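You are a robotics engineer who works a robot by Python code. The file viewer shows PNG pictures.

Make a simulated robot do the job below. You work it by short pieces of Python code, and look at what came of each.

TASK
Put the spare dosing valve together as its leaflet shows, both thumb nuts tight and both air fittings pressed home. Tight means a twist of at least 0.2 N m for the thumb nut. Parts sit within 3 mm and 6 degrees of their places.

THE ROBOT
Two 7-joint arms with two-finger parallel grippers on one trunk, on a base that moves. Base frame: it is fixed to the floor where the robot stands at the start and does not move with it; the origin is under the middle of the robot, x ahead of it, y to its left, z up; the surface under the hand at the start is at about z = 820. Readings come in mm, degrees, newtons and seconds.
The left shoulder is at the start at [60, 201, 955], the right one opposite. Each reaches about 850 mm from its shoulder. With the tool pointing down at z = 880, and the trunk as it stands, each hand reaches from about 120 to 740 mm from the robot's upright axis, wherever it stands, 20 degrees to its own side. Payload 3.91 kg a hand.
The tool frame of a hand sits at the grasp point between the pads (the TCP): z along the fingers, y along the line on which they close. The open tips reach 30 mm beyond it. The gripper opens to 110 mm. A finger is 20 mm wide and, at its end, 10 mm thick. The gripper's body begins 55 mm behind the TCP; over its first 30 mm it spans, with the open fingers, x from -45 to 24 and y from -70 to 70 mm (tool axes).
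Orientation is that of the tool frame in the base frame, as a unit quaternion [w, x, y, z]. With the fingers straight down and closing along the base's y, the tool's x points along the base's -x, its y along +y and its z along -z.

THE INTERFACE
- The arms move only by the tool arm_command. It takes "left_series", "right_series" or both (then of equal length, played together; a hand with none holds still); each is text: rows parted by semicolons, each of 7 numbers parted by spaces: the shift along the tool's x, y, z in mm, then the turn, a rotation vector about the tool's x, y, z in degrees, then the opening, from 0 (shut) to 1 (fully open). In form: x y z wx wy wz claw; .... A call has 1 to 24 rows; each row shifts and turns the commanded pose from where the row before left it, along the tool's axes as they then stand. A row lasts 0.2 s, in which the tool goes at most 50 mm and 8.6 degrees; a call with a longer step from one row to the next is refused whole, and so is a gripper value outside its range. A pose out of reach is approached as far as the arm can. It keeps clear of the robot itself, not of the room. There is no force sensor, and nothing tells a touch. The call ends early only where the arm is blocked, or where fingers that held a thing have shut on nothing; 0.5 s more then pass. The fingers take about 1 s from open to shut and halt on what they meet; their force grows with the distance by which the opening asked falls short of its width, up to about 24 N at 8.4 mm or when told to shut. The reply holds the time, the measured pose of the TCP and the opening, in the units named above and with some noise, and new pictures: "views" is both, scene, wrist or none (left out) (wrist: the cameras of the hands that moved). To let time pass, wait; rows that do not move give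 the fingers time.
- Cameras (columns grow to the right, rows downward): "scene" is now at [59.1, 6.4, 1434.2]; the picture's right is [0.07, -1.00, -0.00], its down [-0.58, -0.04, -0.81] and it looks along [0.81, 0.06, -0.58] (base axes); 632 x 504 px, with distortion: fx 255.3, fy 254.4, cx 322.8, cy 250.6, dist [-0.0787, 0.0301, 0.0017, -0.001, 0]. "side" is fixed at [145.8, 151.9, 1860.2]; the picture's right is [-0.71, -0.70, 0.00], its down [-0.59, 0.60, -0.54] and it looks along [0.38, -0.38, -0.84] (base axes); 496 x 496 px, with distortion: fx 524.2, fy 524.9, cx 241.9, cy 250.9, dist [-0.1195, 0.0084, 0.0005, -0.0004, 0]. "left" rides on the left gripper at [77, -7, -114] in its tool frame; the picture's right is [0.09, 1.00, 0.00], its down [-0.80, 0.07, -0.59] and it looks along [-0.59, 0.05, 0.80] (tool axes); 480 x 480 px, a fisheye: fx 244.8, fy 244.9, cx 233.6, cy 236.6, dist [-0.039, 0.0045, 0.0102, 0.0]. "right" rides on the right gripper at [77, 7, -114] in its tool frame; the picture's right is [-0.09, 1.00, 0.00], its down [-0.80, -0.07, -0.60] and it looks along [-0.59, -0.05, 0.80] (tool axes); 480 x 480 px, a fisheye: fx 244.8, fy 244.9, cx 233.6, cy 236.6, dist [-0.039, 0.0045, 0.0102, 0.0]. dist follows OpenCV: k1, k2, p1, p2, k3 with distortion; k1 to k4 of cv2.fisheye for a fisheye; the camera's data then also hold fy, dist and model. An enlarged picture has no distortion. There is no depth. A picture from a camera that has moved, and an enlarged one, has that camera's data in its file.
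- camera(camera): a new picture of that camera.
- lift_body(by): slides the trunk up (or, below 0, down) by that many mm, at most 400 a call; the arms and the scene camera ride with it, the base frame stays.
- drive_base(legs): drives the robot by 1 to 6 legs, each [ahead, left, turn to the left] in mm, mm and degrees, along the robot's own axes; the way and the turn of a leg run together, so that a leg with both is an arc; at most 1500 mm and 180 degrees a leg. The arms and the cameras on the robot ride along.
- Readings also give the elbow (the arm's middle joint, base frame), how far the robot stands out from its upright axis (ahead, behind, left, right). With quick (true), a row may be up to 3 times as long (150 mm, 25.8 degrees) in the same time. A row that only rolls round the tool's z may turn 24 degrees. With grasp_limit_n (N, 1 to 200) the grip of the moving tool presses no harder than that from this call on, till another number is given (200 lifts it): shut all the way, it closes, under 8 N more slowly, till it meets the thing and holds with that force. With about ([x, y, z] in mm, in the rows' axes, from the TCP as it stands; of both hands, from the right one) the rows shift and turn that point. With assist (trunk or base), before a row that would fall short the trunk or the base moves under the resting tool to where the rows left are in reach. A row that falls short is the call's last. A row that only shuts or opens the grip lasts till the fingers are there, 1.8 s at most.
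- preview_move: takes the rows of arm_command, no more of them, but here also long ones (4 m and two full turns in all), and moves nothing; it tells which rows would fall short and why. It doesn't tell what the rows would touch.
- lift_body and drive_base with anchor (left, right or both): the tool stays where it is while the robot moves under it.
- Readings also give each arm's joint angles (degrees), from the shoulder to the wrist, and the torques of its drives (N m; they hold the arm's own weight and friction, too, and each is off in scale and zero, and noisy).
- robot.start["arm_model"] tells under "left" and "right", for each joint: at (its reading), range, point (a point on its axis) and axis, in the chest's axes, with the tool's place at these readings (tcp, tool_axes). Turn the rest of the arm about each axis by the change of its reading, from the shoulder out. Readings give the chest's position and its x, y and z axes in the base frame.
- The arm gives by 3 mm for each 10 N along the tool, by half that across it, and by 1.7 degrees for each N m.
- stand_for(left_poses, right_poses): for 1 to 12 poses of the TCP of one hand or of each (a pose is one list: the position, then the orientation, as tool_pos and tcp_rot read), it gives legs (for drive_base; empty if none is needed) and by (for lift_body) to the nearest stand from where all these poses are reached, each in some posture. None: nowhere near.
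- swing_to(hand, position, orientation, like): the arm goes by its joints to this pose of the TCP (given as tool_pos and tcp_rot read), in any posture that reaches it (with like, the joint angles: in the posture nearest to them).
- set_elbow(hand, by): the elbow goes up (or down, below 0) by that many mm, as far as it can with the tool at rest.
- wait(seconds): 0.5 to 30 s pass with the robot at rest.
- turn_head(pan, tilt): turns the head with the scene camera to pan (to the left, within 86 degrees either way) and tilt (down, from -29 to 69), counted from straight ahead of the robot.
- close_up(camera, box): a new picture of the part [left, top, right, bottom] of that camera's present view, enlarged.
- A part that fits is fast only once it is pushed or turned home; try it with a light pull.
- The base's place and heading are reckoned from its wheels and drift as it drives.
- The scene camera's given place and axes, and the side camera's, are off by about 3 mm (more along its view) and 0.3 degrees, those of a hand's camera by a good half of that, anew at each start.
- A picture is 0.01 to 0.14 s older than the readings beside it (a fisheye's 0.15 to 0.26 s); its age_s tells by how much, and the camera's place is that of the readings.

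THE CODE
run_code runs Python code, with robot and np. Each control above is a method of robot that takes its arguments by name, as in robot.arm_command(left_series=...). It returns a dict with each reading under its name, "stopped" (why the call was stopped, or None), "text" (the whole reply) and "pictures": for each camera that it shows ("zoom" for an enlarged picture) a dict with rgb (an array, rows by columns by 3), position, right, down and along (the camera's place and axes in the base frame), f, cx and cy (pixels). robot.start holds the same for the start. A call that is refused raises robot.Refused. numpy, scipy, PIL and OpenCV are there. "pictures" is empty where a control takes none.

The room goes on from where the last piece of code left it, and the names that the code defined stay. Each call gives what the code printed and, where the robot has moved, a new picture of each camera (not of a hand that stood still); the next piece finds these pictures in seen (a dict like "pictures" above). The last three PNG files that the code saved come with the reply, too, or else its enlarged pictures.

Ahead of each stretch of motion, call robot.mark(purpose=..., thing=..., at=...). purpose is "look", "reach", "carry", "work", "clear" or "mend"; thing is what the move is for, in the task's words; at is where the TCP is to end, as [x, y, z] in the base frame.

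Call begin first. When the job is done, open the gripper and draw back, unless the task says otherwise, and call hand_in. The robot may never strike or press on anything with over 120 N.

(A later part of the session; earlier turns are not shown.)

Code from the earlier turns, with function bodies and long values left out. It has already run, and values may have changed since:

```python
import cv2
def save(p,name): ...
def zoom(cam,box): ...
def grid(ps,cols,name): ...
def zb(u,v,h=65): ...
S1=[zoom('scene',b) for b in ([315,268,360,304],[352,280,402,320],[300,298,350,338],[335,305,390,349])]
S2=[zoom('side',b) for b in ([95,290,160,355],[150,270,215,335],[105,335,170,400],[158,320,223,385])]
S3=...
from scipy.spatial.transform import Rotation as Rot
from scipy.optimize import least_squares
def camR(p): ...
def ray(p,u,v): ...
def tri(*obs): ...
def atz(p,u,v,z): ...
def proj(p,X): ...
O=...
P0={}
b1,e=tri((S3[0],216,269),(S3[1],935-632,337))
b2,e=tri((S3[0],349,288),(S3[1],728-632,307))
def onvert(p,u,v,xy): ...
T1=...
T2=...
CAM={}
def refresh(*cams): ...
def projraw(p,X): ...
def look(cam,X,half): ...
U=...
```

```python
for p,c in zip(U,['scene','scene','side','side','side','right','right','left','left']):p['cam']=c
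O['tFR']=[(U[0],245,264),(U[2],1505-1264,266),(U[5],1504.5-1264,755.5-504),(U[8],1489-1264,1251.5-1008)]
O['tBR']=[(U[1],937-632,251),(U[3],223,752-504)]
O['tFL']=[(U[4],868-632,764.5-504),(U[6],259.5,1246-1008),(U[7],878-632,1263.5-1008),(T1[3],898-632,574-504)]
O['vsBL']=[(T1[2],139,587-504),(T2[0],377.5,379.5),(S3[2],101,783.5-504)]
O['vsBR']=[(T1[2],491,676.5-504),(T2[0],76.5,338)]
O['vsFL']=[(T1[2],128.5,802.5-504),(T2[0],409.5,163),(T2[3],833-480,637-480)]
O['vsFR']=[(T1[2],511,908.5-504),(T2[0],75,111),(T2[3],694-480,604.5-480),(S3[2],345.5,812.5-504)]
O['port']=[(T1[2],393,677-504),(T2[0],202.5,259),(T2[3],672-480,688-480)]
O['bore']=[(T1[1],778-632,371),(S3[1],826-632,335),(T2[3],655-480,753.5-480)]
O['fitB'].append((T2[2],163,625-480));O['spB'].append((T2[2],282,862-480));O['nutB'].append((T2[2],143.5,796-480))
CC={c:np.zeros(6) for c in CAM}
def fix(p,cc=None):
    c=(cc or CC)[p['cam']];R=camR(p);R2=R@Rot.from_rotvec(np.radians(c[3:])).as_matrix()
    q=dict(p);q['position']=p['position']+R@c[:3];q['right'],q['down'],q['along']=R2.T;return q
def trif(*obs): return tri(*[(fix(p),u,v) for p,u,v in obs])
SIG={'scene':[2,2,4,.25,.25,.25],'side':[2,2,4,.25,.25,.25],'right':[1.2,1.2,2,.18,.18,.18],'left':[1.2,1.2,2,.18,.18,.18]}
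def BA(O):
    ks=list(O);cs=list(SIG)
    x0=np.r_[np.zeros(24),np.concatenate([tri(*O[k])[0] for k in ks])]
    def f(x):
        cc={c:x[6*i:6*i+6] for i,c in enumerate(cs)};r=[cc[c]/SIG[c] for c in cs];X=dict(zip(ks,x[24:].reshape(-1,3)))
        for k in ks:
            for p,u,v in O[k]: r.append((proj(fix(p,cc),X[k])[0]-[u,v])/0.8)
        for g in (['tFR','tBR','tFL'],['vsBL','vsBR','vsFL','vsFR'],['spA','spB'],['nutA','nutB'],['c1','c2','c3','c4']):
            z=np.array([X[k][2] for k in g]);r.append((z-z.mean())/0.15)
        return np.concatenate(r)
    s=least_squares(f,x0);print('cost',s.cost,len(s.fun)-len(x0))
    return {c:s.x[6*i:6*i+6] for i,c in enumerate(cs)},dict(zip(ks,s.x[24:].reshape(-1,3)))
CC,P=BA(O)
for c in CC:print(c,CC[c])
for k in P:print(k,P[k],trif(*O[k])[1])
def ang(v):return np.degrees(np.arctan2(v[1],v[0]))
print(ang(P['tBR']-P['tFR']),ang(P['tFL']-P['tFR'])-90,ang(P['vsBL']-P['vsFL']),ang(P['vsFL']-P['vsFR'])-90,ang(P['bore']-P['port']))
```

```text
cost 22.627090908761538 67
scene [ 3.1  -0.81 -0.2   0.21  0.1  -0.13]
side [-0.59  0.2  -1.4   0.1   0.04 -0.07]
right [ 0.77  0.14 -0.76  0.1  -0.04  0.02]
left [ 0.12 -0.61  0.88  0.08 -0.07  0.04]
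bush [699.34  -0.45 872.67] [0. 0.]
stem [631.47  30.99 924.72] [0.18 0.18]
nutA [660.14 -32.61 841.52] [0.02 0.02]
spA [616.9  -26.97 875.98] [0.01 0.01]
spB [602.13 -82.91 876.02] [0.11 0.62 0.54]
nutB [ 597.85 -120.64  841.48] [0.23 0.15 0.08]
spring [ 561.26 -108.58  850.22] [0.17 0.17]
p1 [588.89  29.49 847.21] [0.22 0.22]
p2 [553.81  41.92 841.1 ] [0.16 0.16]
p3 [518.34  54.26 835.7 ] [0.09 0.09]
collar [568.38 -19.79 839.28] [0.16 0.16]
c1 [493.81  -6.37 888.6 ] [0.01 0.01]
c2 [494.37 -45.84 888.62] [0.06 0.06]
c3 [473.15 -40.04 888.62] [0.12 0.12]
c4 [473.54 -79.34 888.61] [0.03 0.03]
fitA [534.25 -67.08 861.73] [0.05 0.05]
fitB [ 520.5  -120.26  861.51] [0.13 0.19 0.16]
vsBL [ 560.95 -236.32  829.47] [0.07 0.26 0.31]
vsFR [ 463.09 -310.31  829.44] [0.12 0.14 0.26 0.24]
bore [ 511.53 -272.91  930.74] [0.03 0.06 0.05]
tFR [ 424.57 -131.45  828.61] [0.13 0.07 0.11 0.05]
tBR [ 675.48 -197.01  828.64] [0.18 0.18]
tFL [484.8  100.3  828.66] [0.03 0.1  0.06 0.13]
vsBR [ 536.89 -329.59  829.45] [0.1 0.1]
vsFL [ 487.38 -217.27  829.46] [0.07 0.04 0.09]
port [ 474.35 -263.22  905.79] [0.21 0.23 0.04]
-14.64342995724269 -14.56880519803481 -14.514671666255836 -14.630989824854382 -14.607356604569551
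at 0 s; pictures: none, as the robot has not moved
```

```python
YAW=-14.6
ex=np.array([np.cos(np.radians(YAW)),np.sin(np.radians(YAW)),0]);ey=np.array([-ex[1],ex[0],0]);ez=np.array([0,0,1.])
def tb(X): X=np.array(X); return np.array([X@ex,X@ey,X[2]])
sL=P['bore']+38*ey;sR=P['bore']-38*ey
print(sL,sR,'stud top',onvert(fix(S3[2]),159,62,sL))
for k in P:print(k,tb(P[k]))
def mmpp(p,X): return ((np.array(X)-p['position'])@p['along'])/p['f']
for k,p,w in [('bush',S1[0],100),('stem',S1[0],35),('nutB',S1[1],112),('spB',S1[1],66),('spring',S1[1],65),('collar',S1[2],90),('fitB',S1[3],55),('p2',S1[2],39),('c1',S1[2],43),('c2',S1[3],28),('bore',S3[1],69)]:print(k,'dia',w*mmpp(p,P[k]))
V=[look('side',[600,110,900],220),look('scene',[600,110,900],220),look('right',[540,110,880],130),look('side',[640,-420,1000],130),look('scene',[640,-420,950],150),look('left',[520,-280,1000],120)]
grid(V,3,'a.png')
```

```text
[ 521.11 -236.14  930.74] [ 501.95 -309.69  930.74] stud top [ 521.59 -235.67 1063.94]
bush [676.87 175.85 872.67]
stem [603.27 189.16 924.72]
nutA [647.05 134.84 841.52]
spA [603.77 129.4  875.98]
spB [603.59  71.54 876.02]
nutB [608.96  33.96 841.48]
spring [570.51  36.4  850.22]
p1 [562.44 176.97 847.21]
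p2 [525.36 180.16 841.1 ]
p3 [487.93 183.17 835.7 ]
collar [555.01 124.12 839.28]
c1 [479.47 118.31 888.6 ]
c2 [489.97  80.26 888.62]
c3 [467.96  80.51 888.62]
c4 [478.25  42.59 888.61]
fitA [533.91  69.76 861.73]
fitB [534.01  14.82 861.51]
vsBL [602.41 -87.29 829.47]
vsFR [ 526.36 -183.56  829.44]
bore [ 563.8  -135.16  930.74]
tFR [444.   -20.19 828.61]
tBR [703.33 -20.38 828.64]
tFL [443.87 219.27 828.66]
vsBR [ 602.64 -183.61  829.45]
vsFL [526.41 -87.41 829.46]
port [ 525.39 -135.15  905.79]
bush dia 23.865699763447843
stem dia 7.528785775065661
nutB dia 27.531193369869605
spB dia 15.922913295144808
spring dia 15.27568289160635
collar dia 21.60589748820419
fitB dia 13.579520007744817
p2 dia 9.249493029116612
c1 dia 9.118876820330087
c2 dia 6.592459136689196
bore dia 24.517779791963957
at 0 s; pictures: a.png
```

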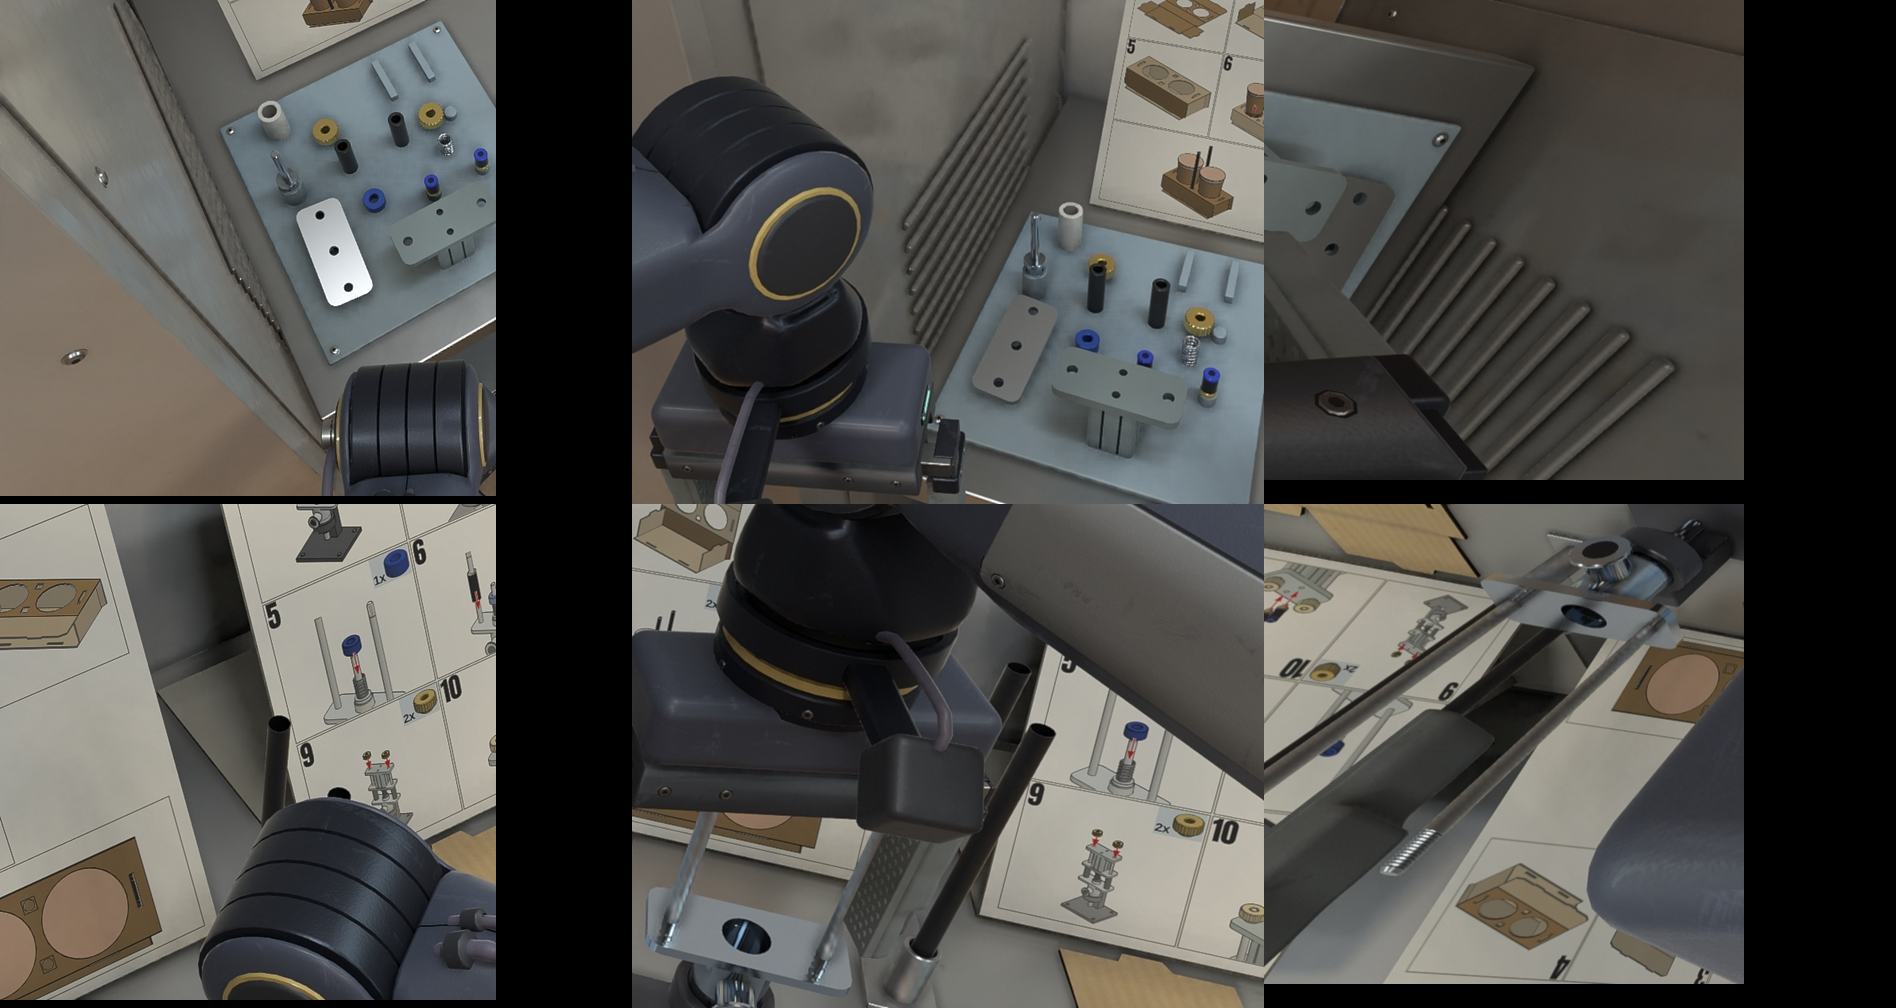

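```python
def pr(n,r):print(n,r[0],'table',tb(r[0]),r[1])
pr('vent top front',trif((V[1],906-632,226),(V[2],1668-1264,366),(V[0],233,271)))
pr('vent top back',trif((V[1],1027-632,42),(V[0],118,5)))
pr('straw1',trif((V[3],279,723-504),(V[4],1019-632,669-504)))
pr('straw2',trif((V[3],339,795-504),(V[4],1043-632,731-504)))
pr('studL',trif((V[5],1386-1264,871-504),(S3[2],159,62)))
pr('leaflet corner',trif((V[0],257,78),(V[1],1090-632,203)))
pr('leaflet top corner',trif((dict(zoom('side',[0,150,346,496]),cam='side'),47,33),(dict(zoom('scene',[200,100,520,420]),cam='scene'),309,152)))
for n,p,u,v,k in [('bush bottom',S1[0],314,266,'bush'),('stem flange top',S1[0],171,337,'stem'),('cup top',S1[0],170,378,'stem'),('spB bottom',S1[1],772,380,'spB'),('spring bottom',S1[3],424,187,'spring'),('fit cup bottom',S1[3],484,318,'fitB'),('fit cup top',S1[3],487,298,'fitB')]:
    print(n,onvert(fix(p),u,v,P[k]))
print('table corner',tb(atz(fix(V[2]),1534-1264,68,820)))
print('post',tb(trif((S1[1],1003-632,415),(S2[1],816-496,275))[0]))
W=[zoom('side',zb(322,345,48)),zoom('side',zb(298,170,42)),zoom('side',zb(322,105,22)),zoom('side',zb(265,333,22)),zoom('side',zb(176,375,22)),zoom('side',zb(398,222,42))]
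grid([cv2.resize(w['rgb'],(660,660),interpolation=cv2.INTER_CUBIC) for w in W],3,'a.png')
W2=[look('right',P['p2'],60),look('left',P['c3']-[0,0,40],50),look('right',P['c3']-[0,0,30],55),look('scene',P['c3']-[0,0,30],55)]
grid(W2,2,'b.png')
```

```text
vent top front [539.05 125.82 989.31] table [489.92 257.64 989.31] [0.88 0.56 0.68]
vent top back [822.66  50.97 989.48] table [783.25 256.69 989.48] [0.85 0.85]
straw1 [ 625.73 -427.24 1032.03] table [ 713.22 -255.72 1032.03] [0.26 0.26]
straw2 [ 571.73 -413.43 1031.76] table [ 657.48 -255.97 1031.76] [0.24 0.24]
studL [ 519.78 -235.   1066.43] table [ 562.23  -96.39 1066.43] [0.84 0.84]
leaflet corner [767.09 -21.91 824.61] table [747.84 172.16 824.61] [0.56 0.56]
leaflet top corner [ 968.49  -50.67 1056.64] table [ 949.99  195.1  1056.64] [14.04 14.04]
bush bottom [699.34  -0.85 828.62]
stem flange top [631.48  30.77 868.91]
cup top [631.48  30.84 856.02]
spB bottom [ 545.69 -210.94  901.95]
spring bottom [ 561.15 -109.07  826.61]
fit cup bottom [ 520.39 -120.67  827.07]
fit cup top [ 520.46 -120.42  835.01]
table corner [394.78 253.87 820.  ]
post [602.53  14.82 836.36]
at 0 s; pictures: a.png, b.png
```

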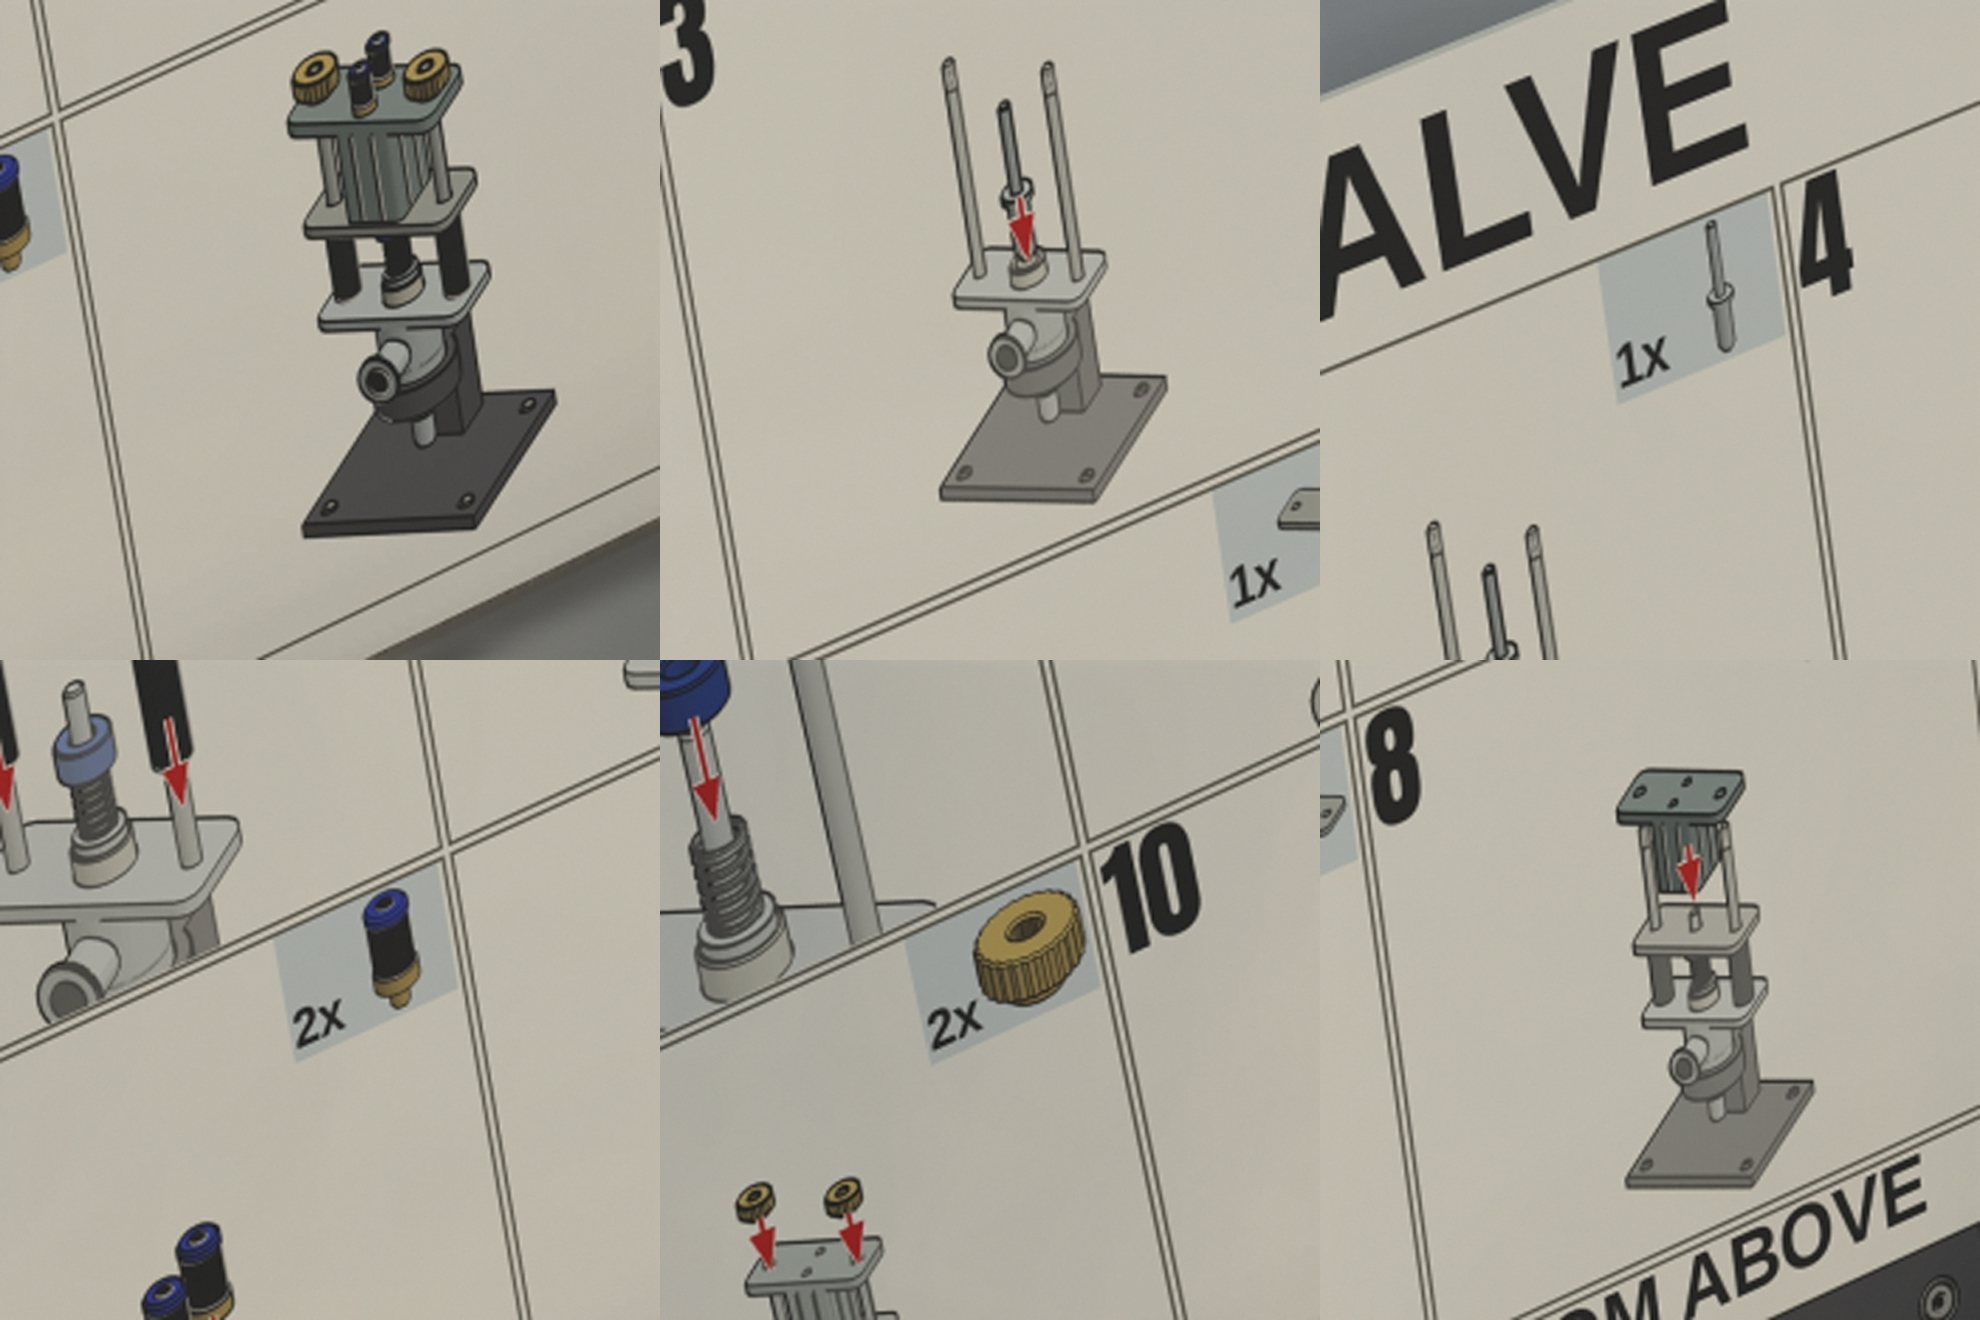

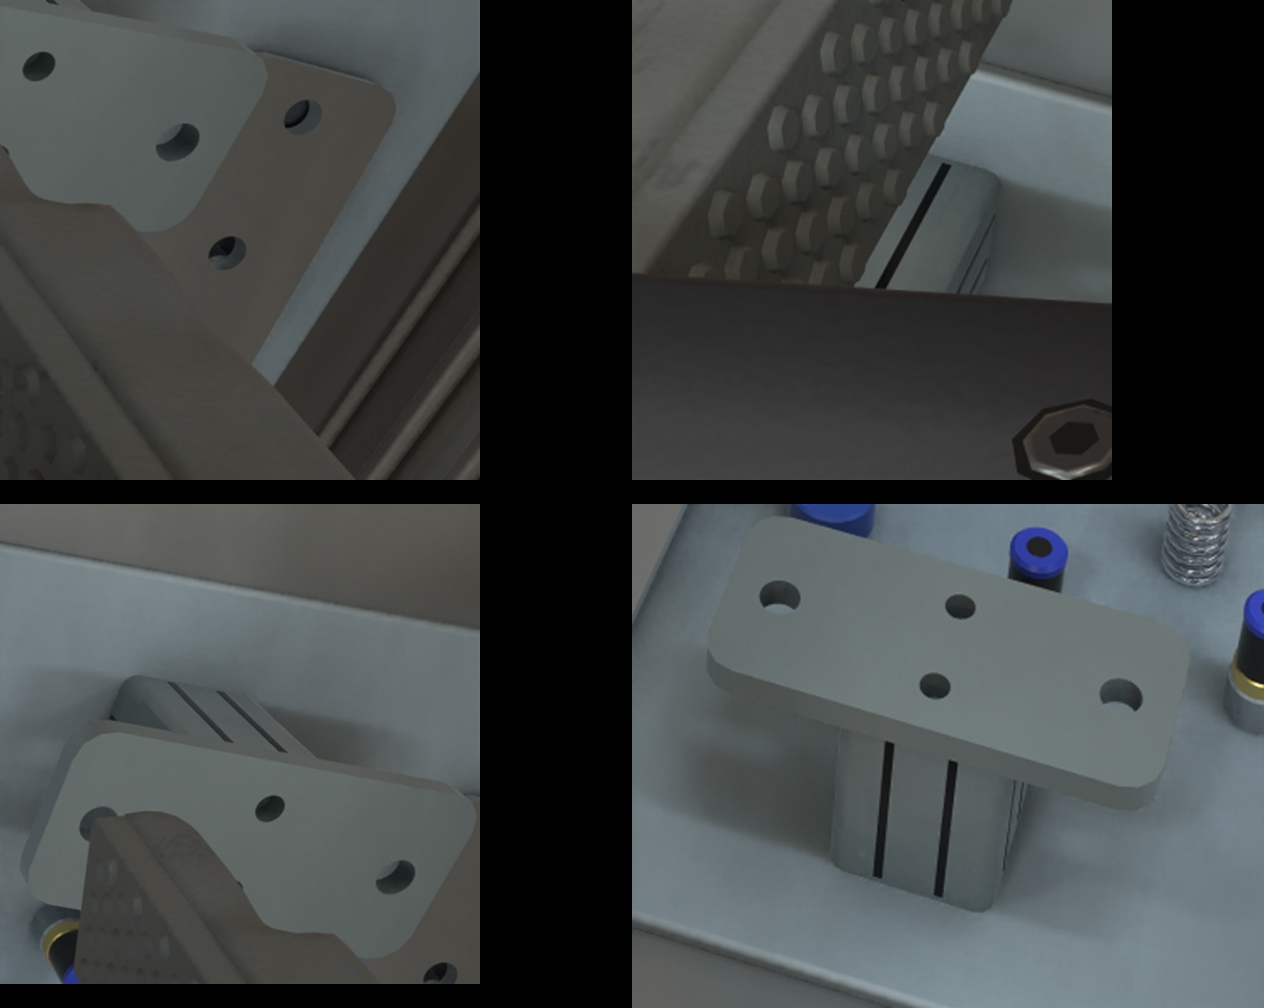

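```python
TB=np.array([ex,ey,ez]).T
def bt(a,b=None,z=None): return TB@(np.array([a,b,z],float) if b is not None else np.array(a,float))
def ori(psi,th=0.):
    ps,t=np.radians([psi,th]);h=np.cos(ps)*ex+np.sin(ps)*ey
    z=np.sin(t)*h-np.cos(t)*ez;x=np.cos(t)*h+np.sin(t)*ez
    return np.array([x,np.cross(z,x),z]).T
def q2R(q): return Rot.from_quat([q[1],q[2],q[3],q[0]]).as_matrix()
def R2q(R): q=Rot.from_matrix(R).as_quat();return [float(q[3]),float(q[0]),float(q[1]),float(q[2])]
r=robot.camera(camera='right');print(r.keys());print(r['text'])
st=robot.start;print(st['right_tool_pos'],st['right_tcp_rot'])
def boxes(w,by=70):
    B=[]
    for s in(1,-1):
        for z0,z1,t in((10,30,11),(-15,10,14),(-55,-15,17)):
            ys=sorted([s*w/2,s*(w/2+t)]);B.append(((-10,ys[0],z0),(10,ys[1],z1)))
    B+= [((-45,-by,-100),(24,by,-55)),((-42,-42,-245),(42,42,-100)),((60,-13,-150),(108,27,-102))]
    return B
def drawbox(im,p,pos,R,B,col=(255,0,0)):
    for lo,hi in B:
        C=np.array([[x,y,z] for x in(lo[0],hi[0]) for y in(lo[1],hi[1]) for z in(lo[2],hi[2])]);uv=proj(p,pos+C@R.T)
        for i in range(8):
            for j in range(i):
                if bin(i^j).count('1')==1: cv2.line(im,tuple(np.round(uv[i]).astype(int).tolist()),tuple(np.round(uv[j]).astype(int).tolist()),col,1,cv2.LINE_AA)
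ims=[]
for cam,h in(('scene','right'),('side','right'),('scene','left'),('left','right')):
    pos=np.array(st[h+'_tool_pos']);R=q2R(st[h+'_tcp_rot'])
    try:
        p=look(cam,pos+[0,0,70],125);im=p['rgb'].copy();drawbox(im,fix(p),pos,R,boxes(110,57));ims.append(im)
    except Exception as e: print(e)
grid([cv2.resize(i,None,fx=1.4,fy=1.4) for i in ims],2,'a.png')
```

```text
dict_keys(['stopped', 'text', 'taken', 'pictures'])
taken
[401.6, -192.8, 1083.9] [-0.002, -0.001, 1.0, 0.0]
-3.3008264329172334 is not a number from 0 to 480
at 0 s; pictures: a.png
```

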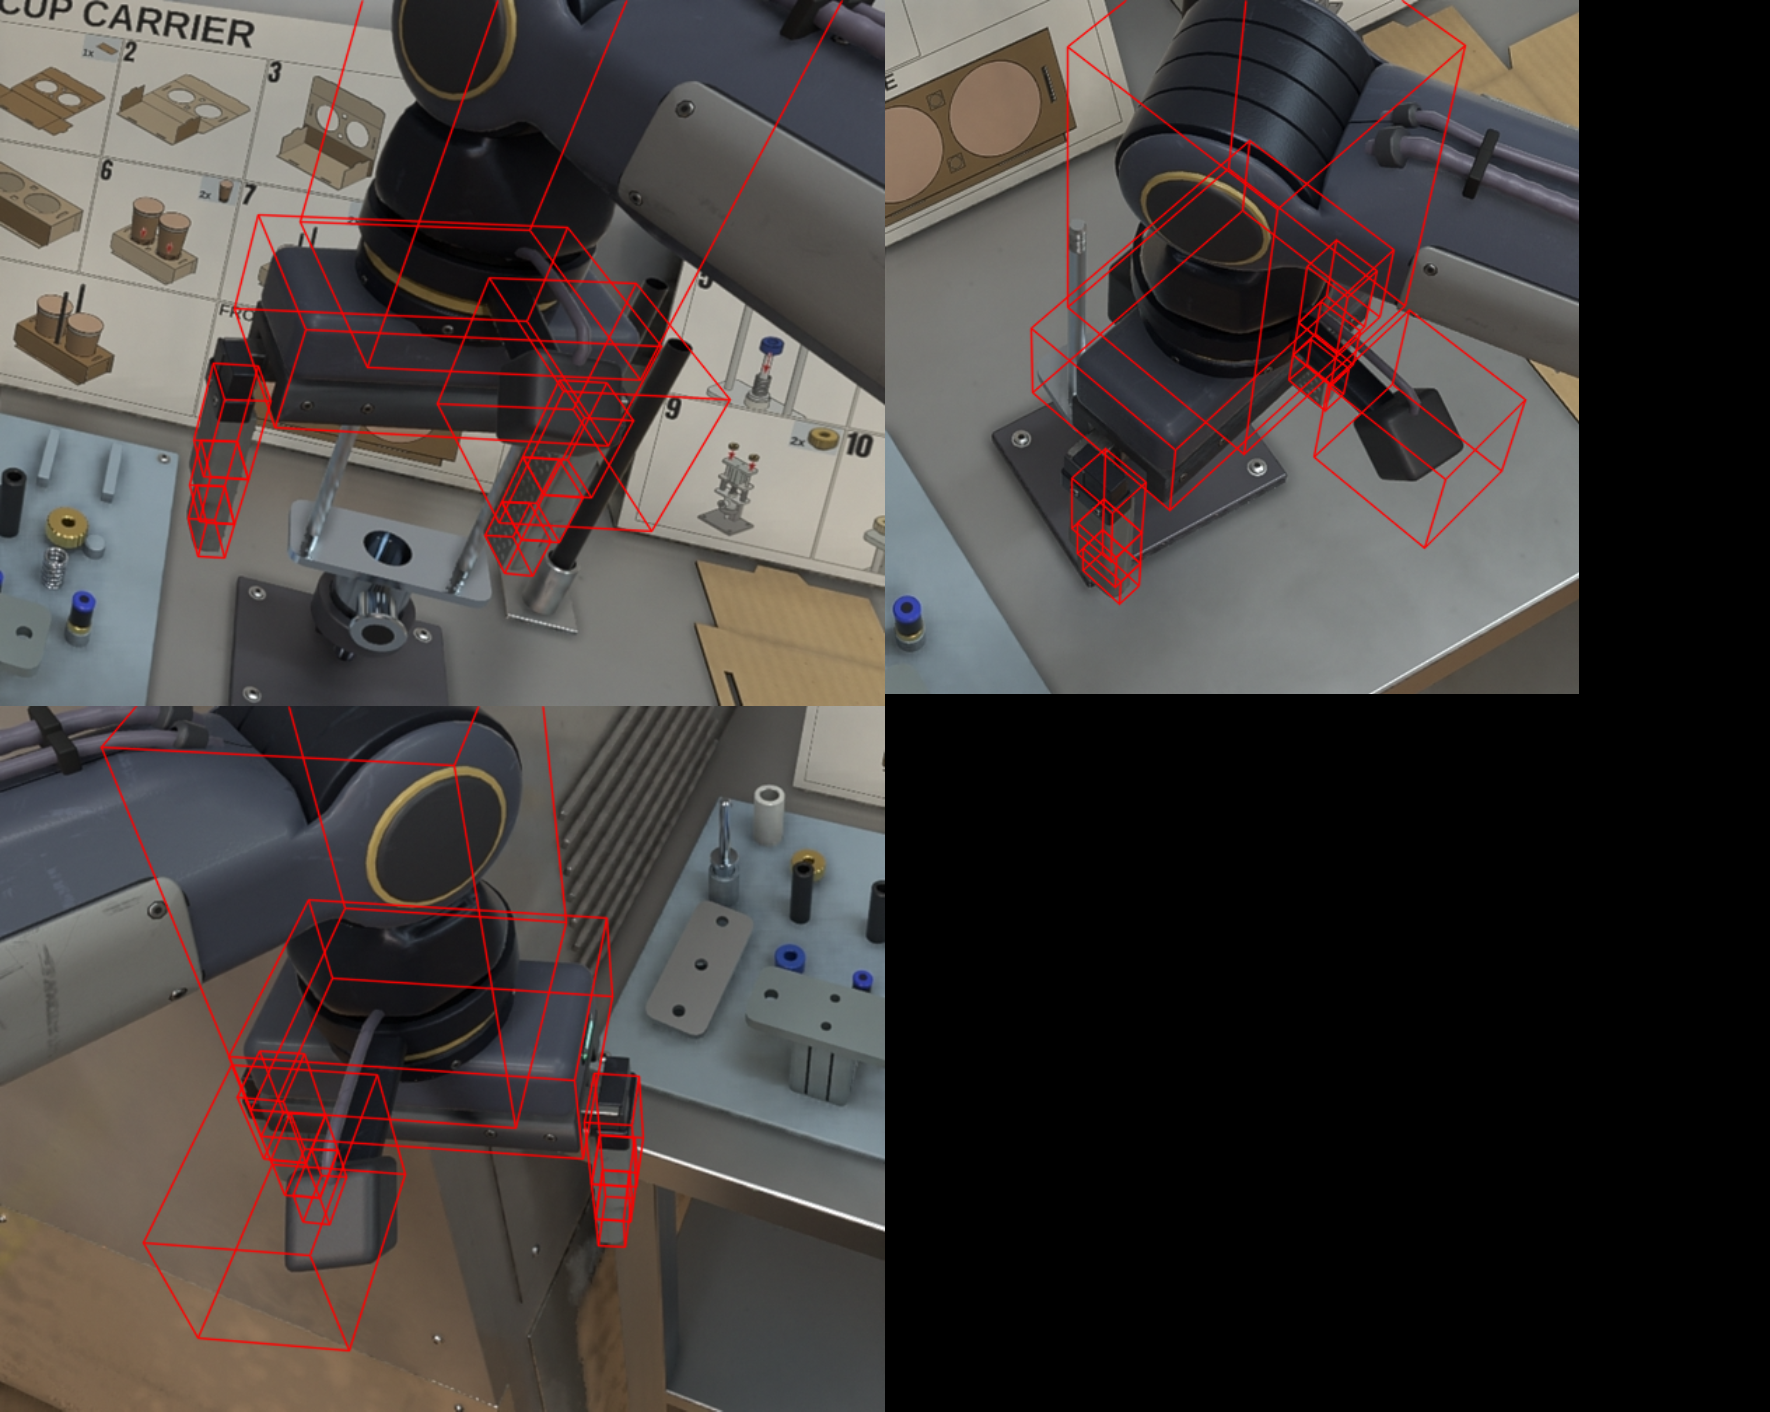

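```python
ZT=826.6
def cylpts(c,r,z0,z1,n=16):
    a=np.linspace(0,2*np.pi,n,endpoint=False);zs=np.linspace(z0,z1,max(2,int((z1-z0)/4)+1))
    return np.array([[c[0]+r*np.cos(t),c[1]+r*np.sin(t),z] for t in a for z in zs]+[[c[0],c[1],z1]])
def rectpts(c,u,v,hu,hv):
    return np.array([c+u*i+v*j for i in np.linspace(-hu,hu,int(hu/2)+2) for j in np.linspace(-hv,hv,int(hv/2)+2)])
pu=P['p1']-P['p3'];pu/=np.linalg.norm(pu);pv=np.cross(ez,pu);pv/=np.linalg.norm(pv)
OB={k:cylpts(P[k],r,ZT,P[k][2]) for k,r in dict(bush=12,nutA=14,nutB=14,spA=8,spB=8,spring=7.7,collar=11,fitA=7,fitB=7).items()}
OB['stem']=np.r_[cylpts(P['stem'],4,869,925),cylpts(P['stem'],10,865,869)];OB['cup']=cylpts(P['stem'],11.5,ZT,856)
OB['post']=cylpts(bt(602.5,14.8,0),7,ZT,836.5)
OB['plate']=rectpts(P['p2'],pu,pv,50,22);OB['cyl']=rectpts((P['c1']+P['c4'])/2,ey,ex,50,22)
OB['studL']=cylpts(sL,4,931,1065);OB['studR']=cylpts(sR,4,931,1065);OB['flange']=rectpts(P['bore'],ey,ex,50,23)
OB['straws']=np.r_[cylpts(bt(713.2,-255.8,0),6.5,830,1032),cylpts(bt(657.5,-255.8,0),6.5,830,1032)]
OB['leaflet']=np.array([bt(748+s*0.55,b,824+s*0.835) for s in np.linspace(0,300,25) for b in np.linspace(-700,175,70)])
def boxes(w):
    B=[]
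    for s in(1,-1):
        for z0,z1,t in((22,30,10),(10,22,12),(-15,10,14),(-70,-15,16)):
            ys=sorted([s*w/2,s*(w/2+t)]);B.append(((-10,ys[0],z0),(10,ys[1],z1)))
    return B+[((-24,-57,-95),(24,57,-55)),((-45,-30,-100),(24,30,-55)),((-40,-40,-245),(40,40,-90)),((65,-10,-142),(102,24,-104)),((30,-5,-135),(70,15,-95))]
def clear(pos,R,w,skip=()):
    B=boxes(w);out={}
    for k,X in OB.items():
        if k in skip: continue
        L=(X-pos)@R
        out[k]=min(np.linalg.norm(np.maximum(0,np.maximum(np.array(lo)-L,L-np.array(hi))),axis=1).min() for lo,hi in B)
    C=np.array([[x,y,z] for lo,hi in B for x in(lo[0],hi[0]) for y in(lo[1],hi[1]) for z in(lo[2],hi[2])])@R.T+pos
    out['wall']=(np.where(C[:,2]<1000,253,258)-C@ey).min();out['tray']=C[:,2].min()-ZT
    return out
def top(d,n=4): return [(k,round(float(v),1)) for k,v in sorted(d.items(),key=lambda x:x[1])[:n]]
AM=st['arm_model']['right']
def fk(q,chest=np.array([1.5,.5,954.3])):
    R=np.eye(3);t=np.zeros(3);pts=[]
    for i in range(7):
        p=np.array(AM['point'][i]);pts.append(R@p+t+chest)
        Ri=Rot.from_rotvec(np.array(AM['axis'][i])*np.radians(q[i]-AM['at'][i])).as_matrix()
        t=t+R@(p-Ri@p);R=R@Ri
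    return R@np.array(AM['tcp'])+t+chest,R@np.array(AM['tool_axes']).T,np.array(pts)
rg=np.array(AM['range'])
def ik(pos,R,dz,q0=None):
    q0=np.array(AM['at'] if q0 is None else q0,float);ch=np.array([1.5,.5,954.3+dz])
    def f(q):
        p,Rq,_=fk(q,ch);return np.r_[p-pos,200*Rot.from_matrix(Rq@R.T).as_rotvec(),0.02*(q[2]-11)]
    s=least_squares(f,np.clip(q0,rg[:,0]+1,rg[:,1]-1),bounds=(rg[:,0],rg[:,1]));return s.x,np.linalg.norm(s.fun[:6]),fk(s.x,ch)[2]
def segd(X,a,b):
    t=np.clip((X-a)@(b-a)/((b-a)@(b-a)),0,1);return np.linalg.norm(X-a-np.outer(t,b-a),axis=1).min()
def gp(X,psi,th,g=(0,0,20)):
    R=ori(psi,th);return np.array(X,float)-R@np.array(g,float),R
def at(k,z):X=np.array(P[k] if isinstance(k,str) else k,float).copy();X[2]=z;return X
tests=[('bush',at('bush',862),p,30,40) for p in(70,90)]+[('stem',at('stem',908),p,30,26) for p in(90,120)]+[('spring',at('spring',843),p,30,28) for p in(150,180)]+[('collar',at('collar',842),p,30,34) for p in(110,135,160,180)]+[('spA',at('spA',864),p,30,30) for p in(130,160)]+[('spB',at('spB',864),p,30,30) for p in(150,180)]+[('x',at('bore',947),180,30,32),('x',at('bore',1100),180,30,32),('studL',at(sL,970),180,30,26),('studR',at(sR,970),180,30,26),('studR',at(sR,1120),180,30,26),('x',at(sR,1135),100,0,44)]
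for k,X,ps,th,w in tests:
    pos,R=gp(X,ps,th);print(k,ps,top(clear(pos,R,w,[k])))
    for dz in(100,170):
        q,e,pts=ik(pos,R,dz);print('     ',dz,q.round(0),round(e,1),'forearm-stud',round(segd(np.r_[OB['studL'],OB['studR'],OB['straws']],pts[4],pts[5])))
```

```text
bush 70 [('stem', 18.7), ('tray', 21.7), ('cup', 30.0), ('nutA', 30.7)]
      100 [ -5.  69.  11.  52. -11.  43. 136.] 0.0 forearm-stud 96
      170 [ -3.  76.  11.  50. -11.  37. 134.] 0.0 forearm-stud 104
bush 90 [('tray', 21.7), ('nutA', 23.7), ('stem', 31.5), ('cup', 31.5)]
      100 [ -5.  76.  11.  37.  -3.  60. 111.] 0.0 forearm-stud 81
      170 [ -3.  83.  11.  34.  -3.  55. 108.] 0.0 forearm-stud 91
stem 90 [('cup', 38.4), ('wall', 42.5), ('bush', 45.1), ('plate', 45.9)]
      100 [ -8.  61.  11.  62.  -3.  49. 118.] 0.0 forearm-stud 132
      170 [ -6.  67.  11.  62.  -4.  42. 115.] 0.0 forearm-stud 140
stem 120 [('wall', 34.0), ('cup', 38.4), ('spA', 44.6), ('plate', 46.9)]
      100 [-9. 72. 11. 38.  0. 76. 89.] 0.0 forearm-stud 121
      170 [-7. 78. 11. 39. -1. 70. 86.] 0.0 forearm-stud 133
spring 150 [('tray', 2.7), ('fitB', 7.9), ('nutB', 8.5), ('spB', 9.0)]
      100 [ 4. 67. 11. 53. -8. 81. 53.] 0.0 forearm-stud 31
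      170 [ 6. 75. 11. 51. -9. 76. 51.] 0.0 forearm-stud 42
spring 180 [('spB', 0.0), ('tray', 2.7), ('nutB', 14.7), ('post', 15.0)]
      100 [ -2.  75.  11.  39. -17.  97.  30.] 0.0 forearm-stud 57
      170 [  0.  83.  11.  36. -19.  93.  28.] 0.0 forearm-stud 66
collar 110 [('tray', 1.7), ('spA', 6.7), ('spB', 8.8), ('plate', 12.5)]
      100 [-0. 60. 11. 73.  1. 49. 90.] 0.0 forearm-stud 68
      170 [ 2. 68. 11. 71. -0. 44. 87.] 0.0 forearm-stud 71
collar 135 [('spA', 0.0), ('tray', 1.7), ('plate', 3.9), ('spB', 8.4)]
      100 [-2. 68. 11. 57. -2. 69. 71.] 0.0 forearm-stud 73
      170 [-0. 75. 11. 55. -4. 65. 68.] 0.0 forearm-stud 80
collar 160 [('plate', 1.3), ('tray', 1.7), ('spA', 4.3), ('spB', 9.9)]
      100 [-6. 77. 11. 39. -8. 89. 52.] 0.0 forearm-stud 92
      170 [ -4.  84.  11.  36. -10.  84.  50.] 0.0 forearm-stud 100
collar 180 [('plate', 0.0), ('tray', 1.7), ('stem', 4.1), ('spA', 12.0)]
      100 [-10.  85.  11.  24. -14. 102.  35.] 0.0 forearm-stud 119
      170 [ -9.  93.  11.  19. -16.  99.  33.] 0.0 forearm-stud 126
spA 130 [('nutA', 13.1), ('spB', 16.7), ('collar', 22.6), ('tray', 23.7)]
      100 [-3. 73. 11. 41. -2. 78. 75.] 0.0 forearm-stud 71
      170 [-1. 80. 11. 39. -3. 73. 72.] 0.0 forearm-stud 82
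spA 160 [('spB', 17.6), ('cup', 20.8), ('stem', 21.3), ('nutA', 22.9)]
      100 [ -9.  92.  11.   2.  -9. 109.  49.] 6.0 forearm-stud 106
      170 [ -7.  98.  11.   2. -10. 103.  46.] 8.2 forearm-stud 107
spB 150 [('nutB', 11.2), ('spring', 16.0), ('spA', 21.5), ('tray', 23.7)]
      100 [-0. 75. 11. 33. -7. 93. 55.] 0.0 forearm-stud 50
      170 [ 2. 82. 11. 31. -8. 88. 52.] 0.0 forearm-stud 63
spB 180 [('nutB', 9.0), ('spring', 17.6), ('spA', 20.9), ('tray', 23.7)]
      100 [ -8.  90.  -1.   4.  -6. 115.  26.] 5.1 forearm-stud 91
      170 [ -5.  97.  11.   2. -19. 110.  25.] 7.2 forearm-stud 94
x 180 [('flange', 2.6), ('studL', 4.0), ('studR', 4.0), ('straws', 59.0)]
      100 [ 12.  52.  11.  55. -21. 102.  18.] 0.0 forearm-stud 106
      170 [ 14.  58.  11.  58. -22.  94.  18.] 0.0 forearm-stud 117
x 180 [('studL', 23.0), ('studR', 23.0), ('straws', 134.7), ('flange', 155.6)]
      100 [ -9.  44. -24.  46.  -0. 115.   7.] 18.6 forearm-stud 231
      170 [  8.  48.  11.  48. -19. 113.  18.] 0.0 forearm-stud 240
studL 180 [('studR', 21.5), ('flange', 25.6), ('straws', 98.5), ('fitB', 129.4)]
      100 [  7.  53.  11.  52. -19. 105.  22.] 0.0 forearm-stud 126
      170 [ 10.  58.  11.  56. -20.  97.  22.] 0.0 forearm-stud 136
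studR 180 [('studL', 21.4), ('flange', 25.6), ('straws', 30.6), ('tray', 129.7)]
      100 [ 14.  49.  11.  55. -22. 105.  14.] 0.0 forearm-stud 125
      170 [ 17.  54.  11.  58. -23.  97.  15.] 0.0 forearm-stud 135
studR 180 [('studL', 64.3), ('straws', 125.8), ('flange', 175.6), ('leaflet', 276.1)]
      100 [ -9.  41. -30.  47.  -0. 115.   1.] 26.6 forearm-stud 247
      170 [  3.  46.  -8.  46. -10. 115.   7.] 0.1 forearm-stud 258
x 100 [('studR', 62.6), ('studL', 85.9), ('straws', 131.1), ('flange', 194.3)]
      100 [  7.  23.  11.  65. -24.  93.  97.] 0.0 forearm-stud 294
      170 [ 10.  24.  11.  76. -25.  81.  98.] 0.0 forearm-stud 295
at 0 s; pictures: none, as the robot has not moved
```

```python
from scipy.spatial.transform import Slerp
class S: pass
S.pos=np.array(st['right_tool_pos'],float);S.R=q2R(st['right_tcp_rot']);S.w=110.;S.last=st;LOG=[]
def plan(wps,smooth=2.0,start=None):
    # wps: (pos,R,w,mm per row[,deg per row])
    p0,R0,w0=start or (S.pos,S.R,S.w)
    ts=[0];Ps=[p0];Rs=[R0];Ws=[w0]
    for wp in wps:
        p,R,w,v=wp[:4];om=wp[4] if len(wp)>4 else 8.2
        R=Rs[-1] if R is None else R;w=Ws[-1] if w is None else w
        a=np.degrees(Rot.from_matrix(Rs[-1].T@R).magnitude())
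        ts.append(ts[-1]+max(np.linalg.norm(p-Ps[-1])/v,a/om,0.05));Ps.append(np.array(p,float));Rs.append(R);Ws.append(w)
    T=ts[-1];n=int(np.ceil(T+smooth-1e-6));Ps=np.array(Ps);sl=Slerp(ts,Rot.from_matrix(Rs));out=[]
    for i in range(1,n+1):
        t=np.clip(i*(T+smooth)/n-np.linspace(0,smooth,21),0,T)
        out.append((np.array([np.interp(t,ts,Ps[:,k]).mean() for k in range(3)]),sl(t).mean().as_matrix(),np.interp(t,ts,Ws).mean()))
    return out
def rows(path,start=None):
    p,R=start or (S.pos,S.R);o=[]
    for q,Q,w in path:
        o.append(' '.join('%.3f'%x for x in np.r_[R.T@(q-p),np.degrees(Rot.from_matrix(R.T@Q).as_rotvec())])+' %.4f'%np.clip(w/110,0,1));p,R=q,Q
    return '; '.join(o)
def check(path,skip=(),w=None):
    m={};pp=(S.pos,S.R,S.w)
    for c in path:
        for f in(.33,.66,1):
            R=pp[1]@Rot.from_rotvec(f*Rot.from_matrix(pp[1].T@c[1]).as_rotvec()).as_matrix()
            for k,v in clear(pp[0]+f*(c[0]-pp[0]),R,w or c[2],skip).items():m[k]=min(m.get(k,1e9),v)
        pp=c
    print(len(path),'rows; clear',top(m,5));return min(m.values())
def prev(path):
    print(robot.preview_move(right_series=rows(path[:24]))['text'])
def report(r):
    S.last=r;S.mp=np.array(r['right_tool_pos']);S.mR=q2R(r['right_tcp_rot'])
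    print('t',r['t'],'stop',r['stopped'],'tcp(tb)',tb(S.mp),'err',tb(S.mp-S.pos),'rot',tb(np.degrees(Rot.from_matrix(S.mR@S.R.T).as_rotvec())),'w',r['right_grip_width'],'\n   q',r['right_joint angles'],'tau',r['right_joint torques'],'chest',r['chest position'])
def run(path,**kw):
    for i in range(0,len(path),24):
        c=path[i:i+24];r=robot.arm_command(right_series=rows(c),**kw)
        S.pos,S.R,S.w=c[-1];report(r);LOG.append((S.pos.copy(),S.R.copy(),{k:v for k,v in r.items() if k!='pictures'}))
        if r['stopped']: print(r['text']);raise RuntimeError('stopped')
    return r
def mark(p,t,x): robot.mark(purpose=p,thing=t,at=[round(float(v),1) for v in x])
gB,RB=gp(at('bush',869.5),80,30)
mark('reach','bush of the dosing valve',gB)
r=robot.lift_body(by=170,anchor='both');report(r);print(r['text'])
S.pos,S.R=S.mp.copy(),S.mR.copy()
path=plan([(gB+[0,0,50],RB,40,30)]);check(path);prev(path)
```

```text
t 3.0 stop None tcp(tb) [ 437.28  -85.12 1084.6 ] err [0.05 0.22 0.7 ] rot [0. 0. 0.] w 109.9 
   q [-5.0, 15.3, 7.0, 108.8, -24.3, 62.6, 24.4] tau [-3.42, -9.42, 2.6, -5.55, 0.04, 0.03, 0.02] chest [1.9, -0.9, 1122.6]
t: 3.0
left_tool_pos: [286.4, 116.2, 1030.8]
left_tcp_rot: [-0.002, 0.0, 1.0, 0.0]
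left_grip_width: 110.0
left_joint angles: [-27.2, 12.4, 0.6, 132.0, -24.3, 47.9, 46.1]
left_joint torques: [-1.79, -5.81, 1.82, -4.58, 0.15, 0.08, -0.1]
left_elbow: [127.4, 284.6, 1445.3]
right_tool_pos: [401.7, -192.6, 1084.6]
right_tcp_rot: [-0.002, -0.001, 1.0, 0.0]
right_grip_width: 109.9
right_joint angles: [-5.0, 15.3, 7.0, 108.8, -24.3, 62.6, 24.4]
right_joint torques: [-3.42, -9.42, 2.6, -5.55, 0.04, 0.03, 0.02]
right_elbow: [149.5, -307.4, 1435.7]
trunk travel left (down, up): [-569.0, 21.0]
robot x, y, heading: [1.0, 1.6, -0.1]
stands out: [454.0, 287.0, 355.0, 375.0]
chest position: [1.9, -0.9, 1122.6]
chest axes: [[1.0, 0.0, -0.0014], [0.0, 1.0, 0.0002], [0.0014, -0.0002, 1.0]]
head pan, tilt: [4.3, 35.5]
17 rows; clear [('stem', 25.7), ('bush', 34.3), ('studL', 41.3), ('spA', 45.6), ('wall', 54.5)]
every row is in reach
at 3 s; pictures: scene, side
```

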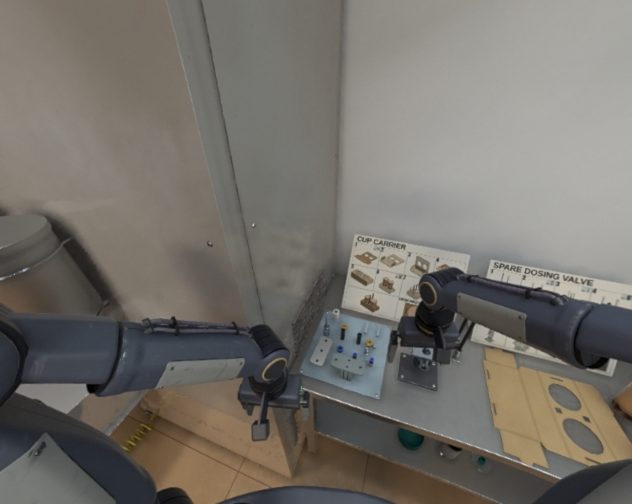

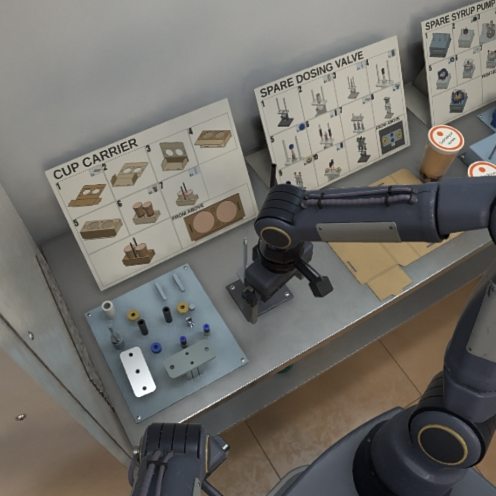

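```python
path=plan([(gB+[0,0,75],RB,42,30),(gB+[0,0,32],RB,40,22)]);check(path);run(path)
refresh()
A=[look('right',P['bush'],40),look('side',P['bush']+[0,0,15],50),look('scene',P['bush']+[0,0,15],50),look('right',P['stem'],40),look('right',P['nutA'],30),look('right',P['p2'],60)]
def ann(p,pts=(),circ=(),col=(255,0,0),fx=True):
    im=p['rgb'].copy();q=fix(p) if fx else p
    for X in pts:
        u=proj(q,X)[0]
        if np.abs(u).max()<5000: cv2.drawMarker(im,tuple(np.round(u).astype(int).tolist()),col,cv2.MARKER_CROSS,10,1)
    for X,r in circ:
        t=np.linspace(0,2*np.pi,24,endpoint=False)
        for u in proj(q,np.array(X)+r*np.c_[np.cos(t),np.sin(t),0*t]):
            if np.abs(u).max()<5000: cv2.circle(im,tuple(np.round(u*16).astype(int).tolist()),14,col,-1,cv2.LINE_AA,4)
    return im
def tips(): 
    w=S.last['right_grip_width'];return [S.mp+S.mR@np.array([x,s*w/2,30]) for x in(10,-10) for s in(1,-1)]
grid([ann(p,list(P.values())+tips()) for p in A],3,'a.png')
```

```text
19 rows; clear [('bush', 17.5), ('stem', 33.5), ('studL', 45.2), ('cup', 46.3), ('nutA', 54.1)]
t 7.7 stop None tcp(tb) [677.57 166.68 920.7 ] err [2.43 0.68 1.88] rot [-0.23 -0.11  0.07] w 40.1 
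   q [-10.4, 73.9, -6.0, 45.1, 14.7, 48.6, 113.2] tau [-7.09, -20.66, 1.92, -5.61, 0.41, -0.31, -0.01] chest [2.5, 0.3, 1123.0]
at 8 s; pictures: scene, right, side, a.png
```

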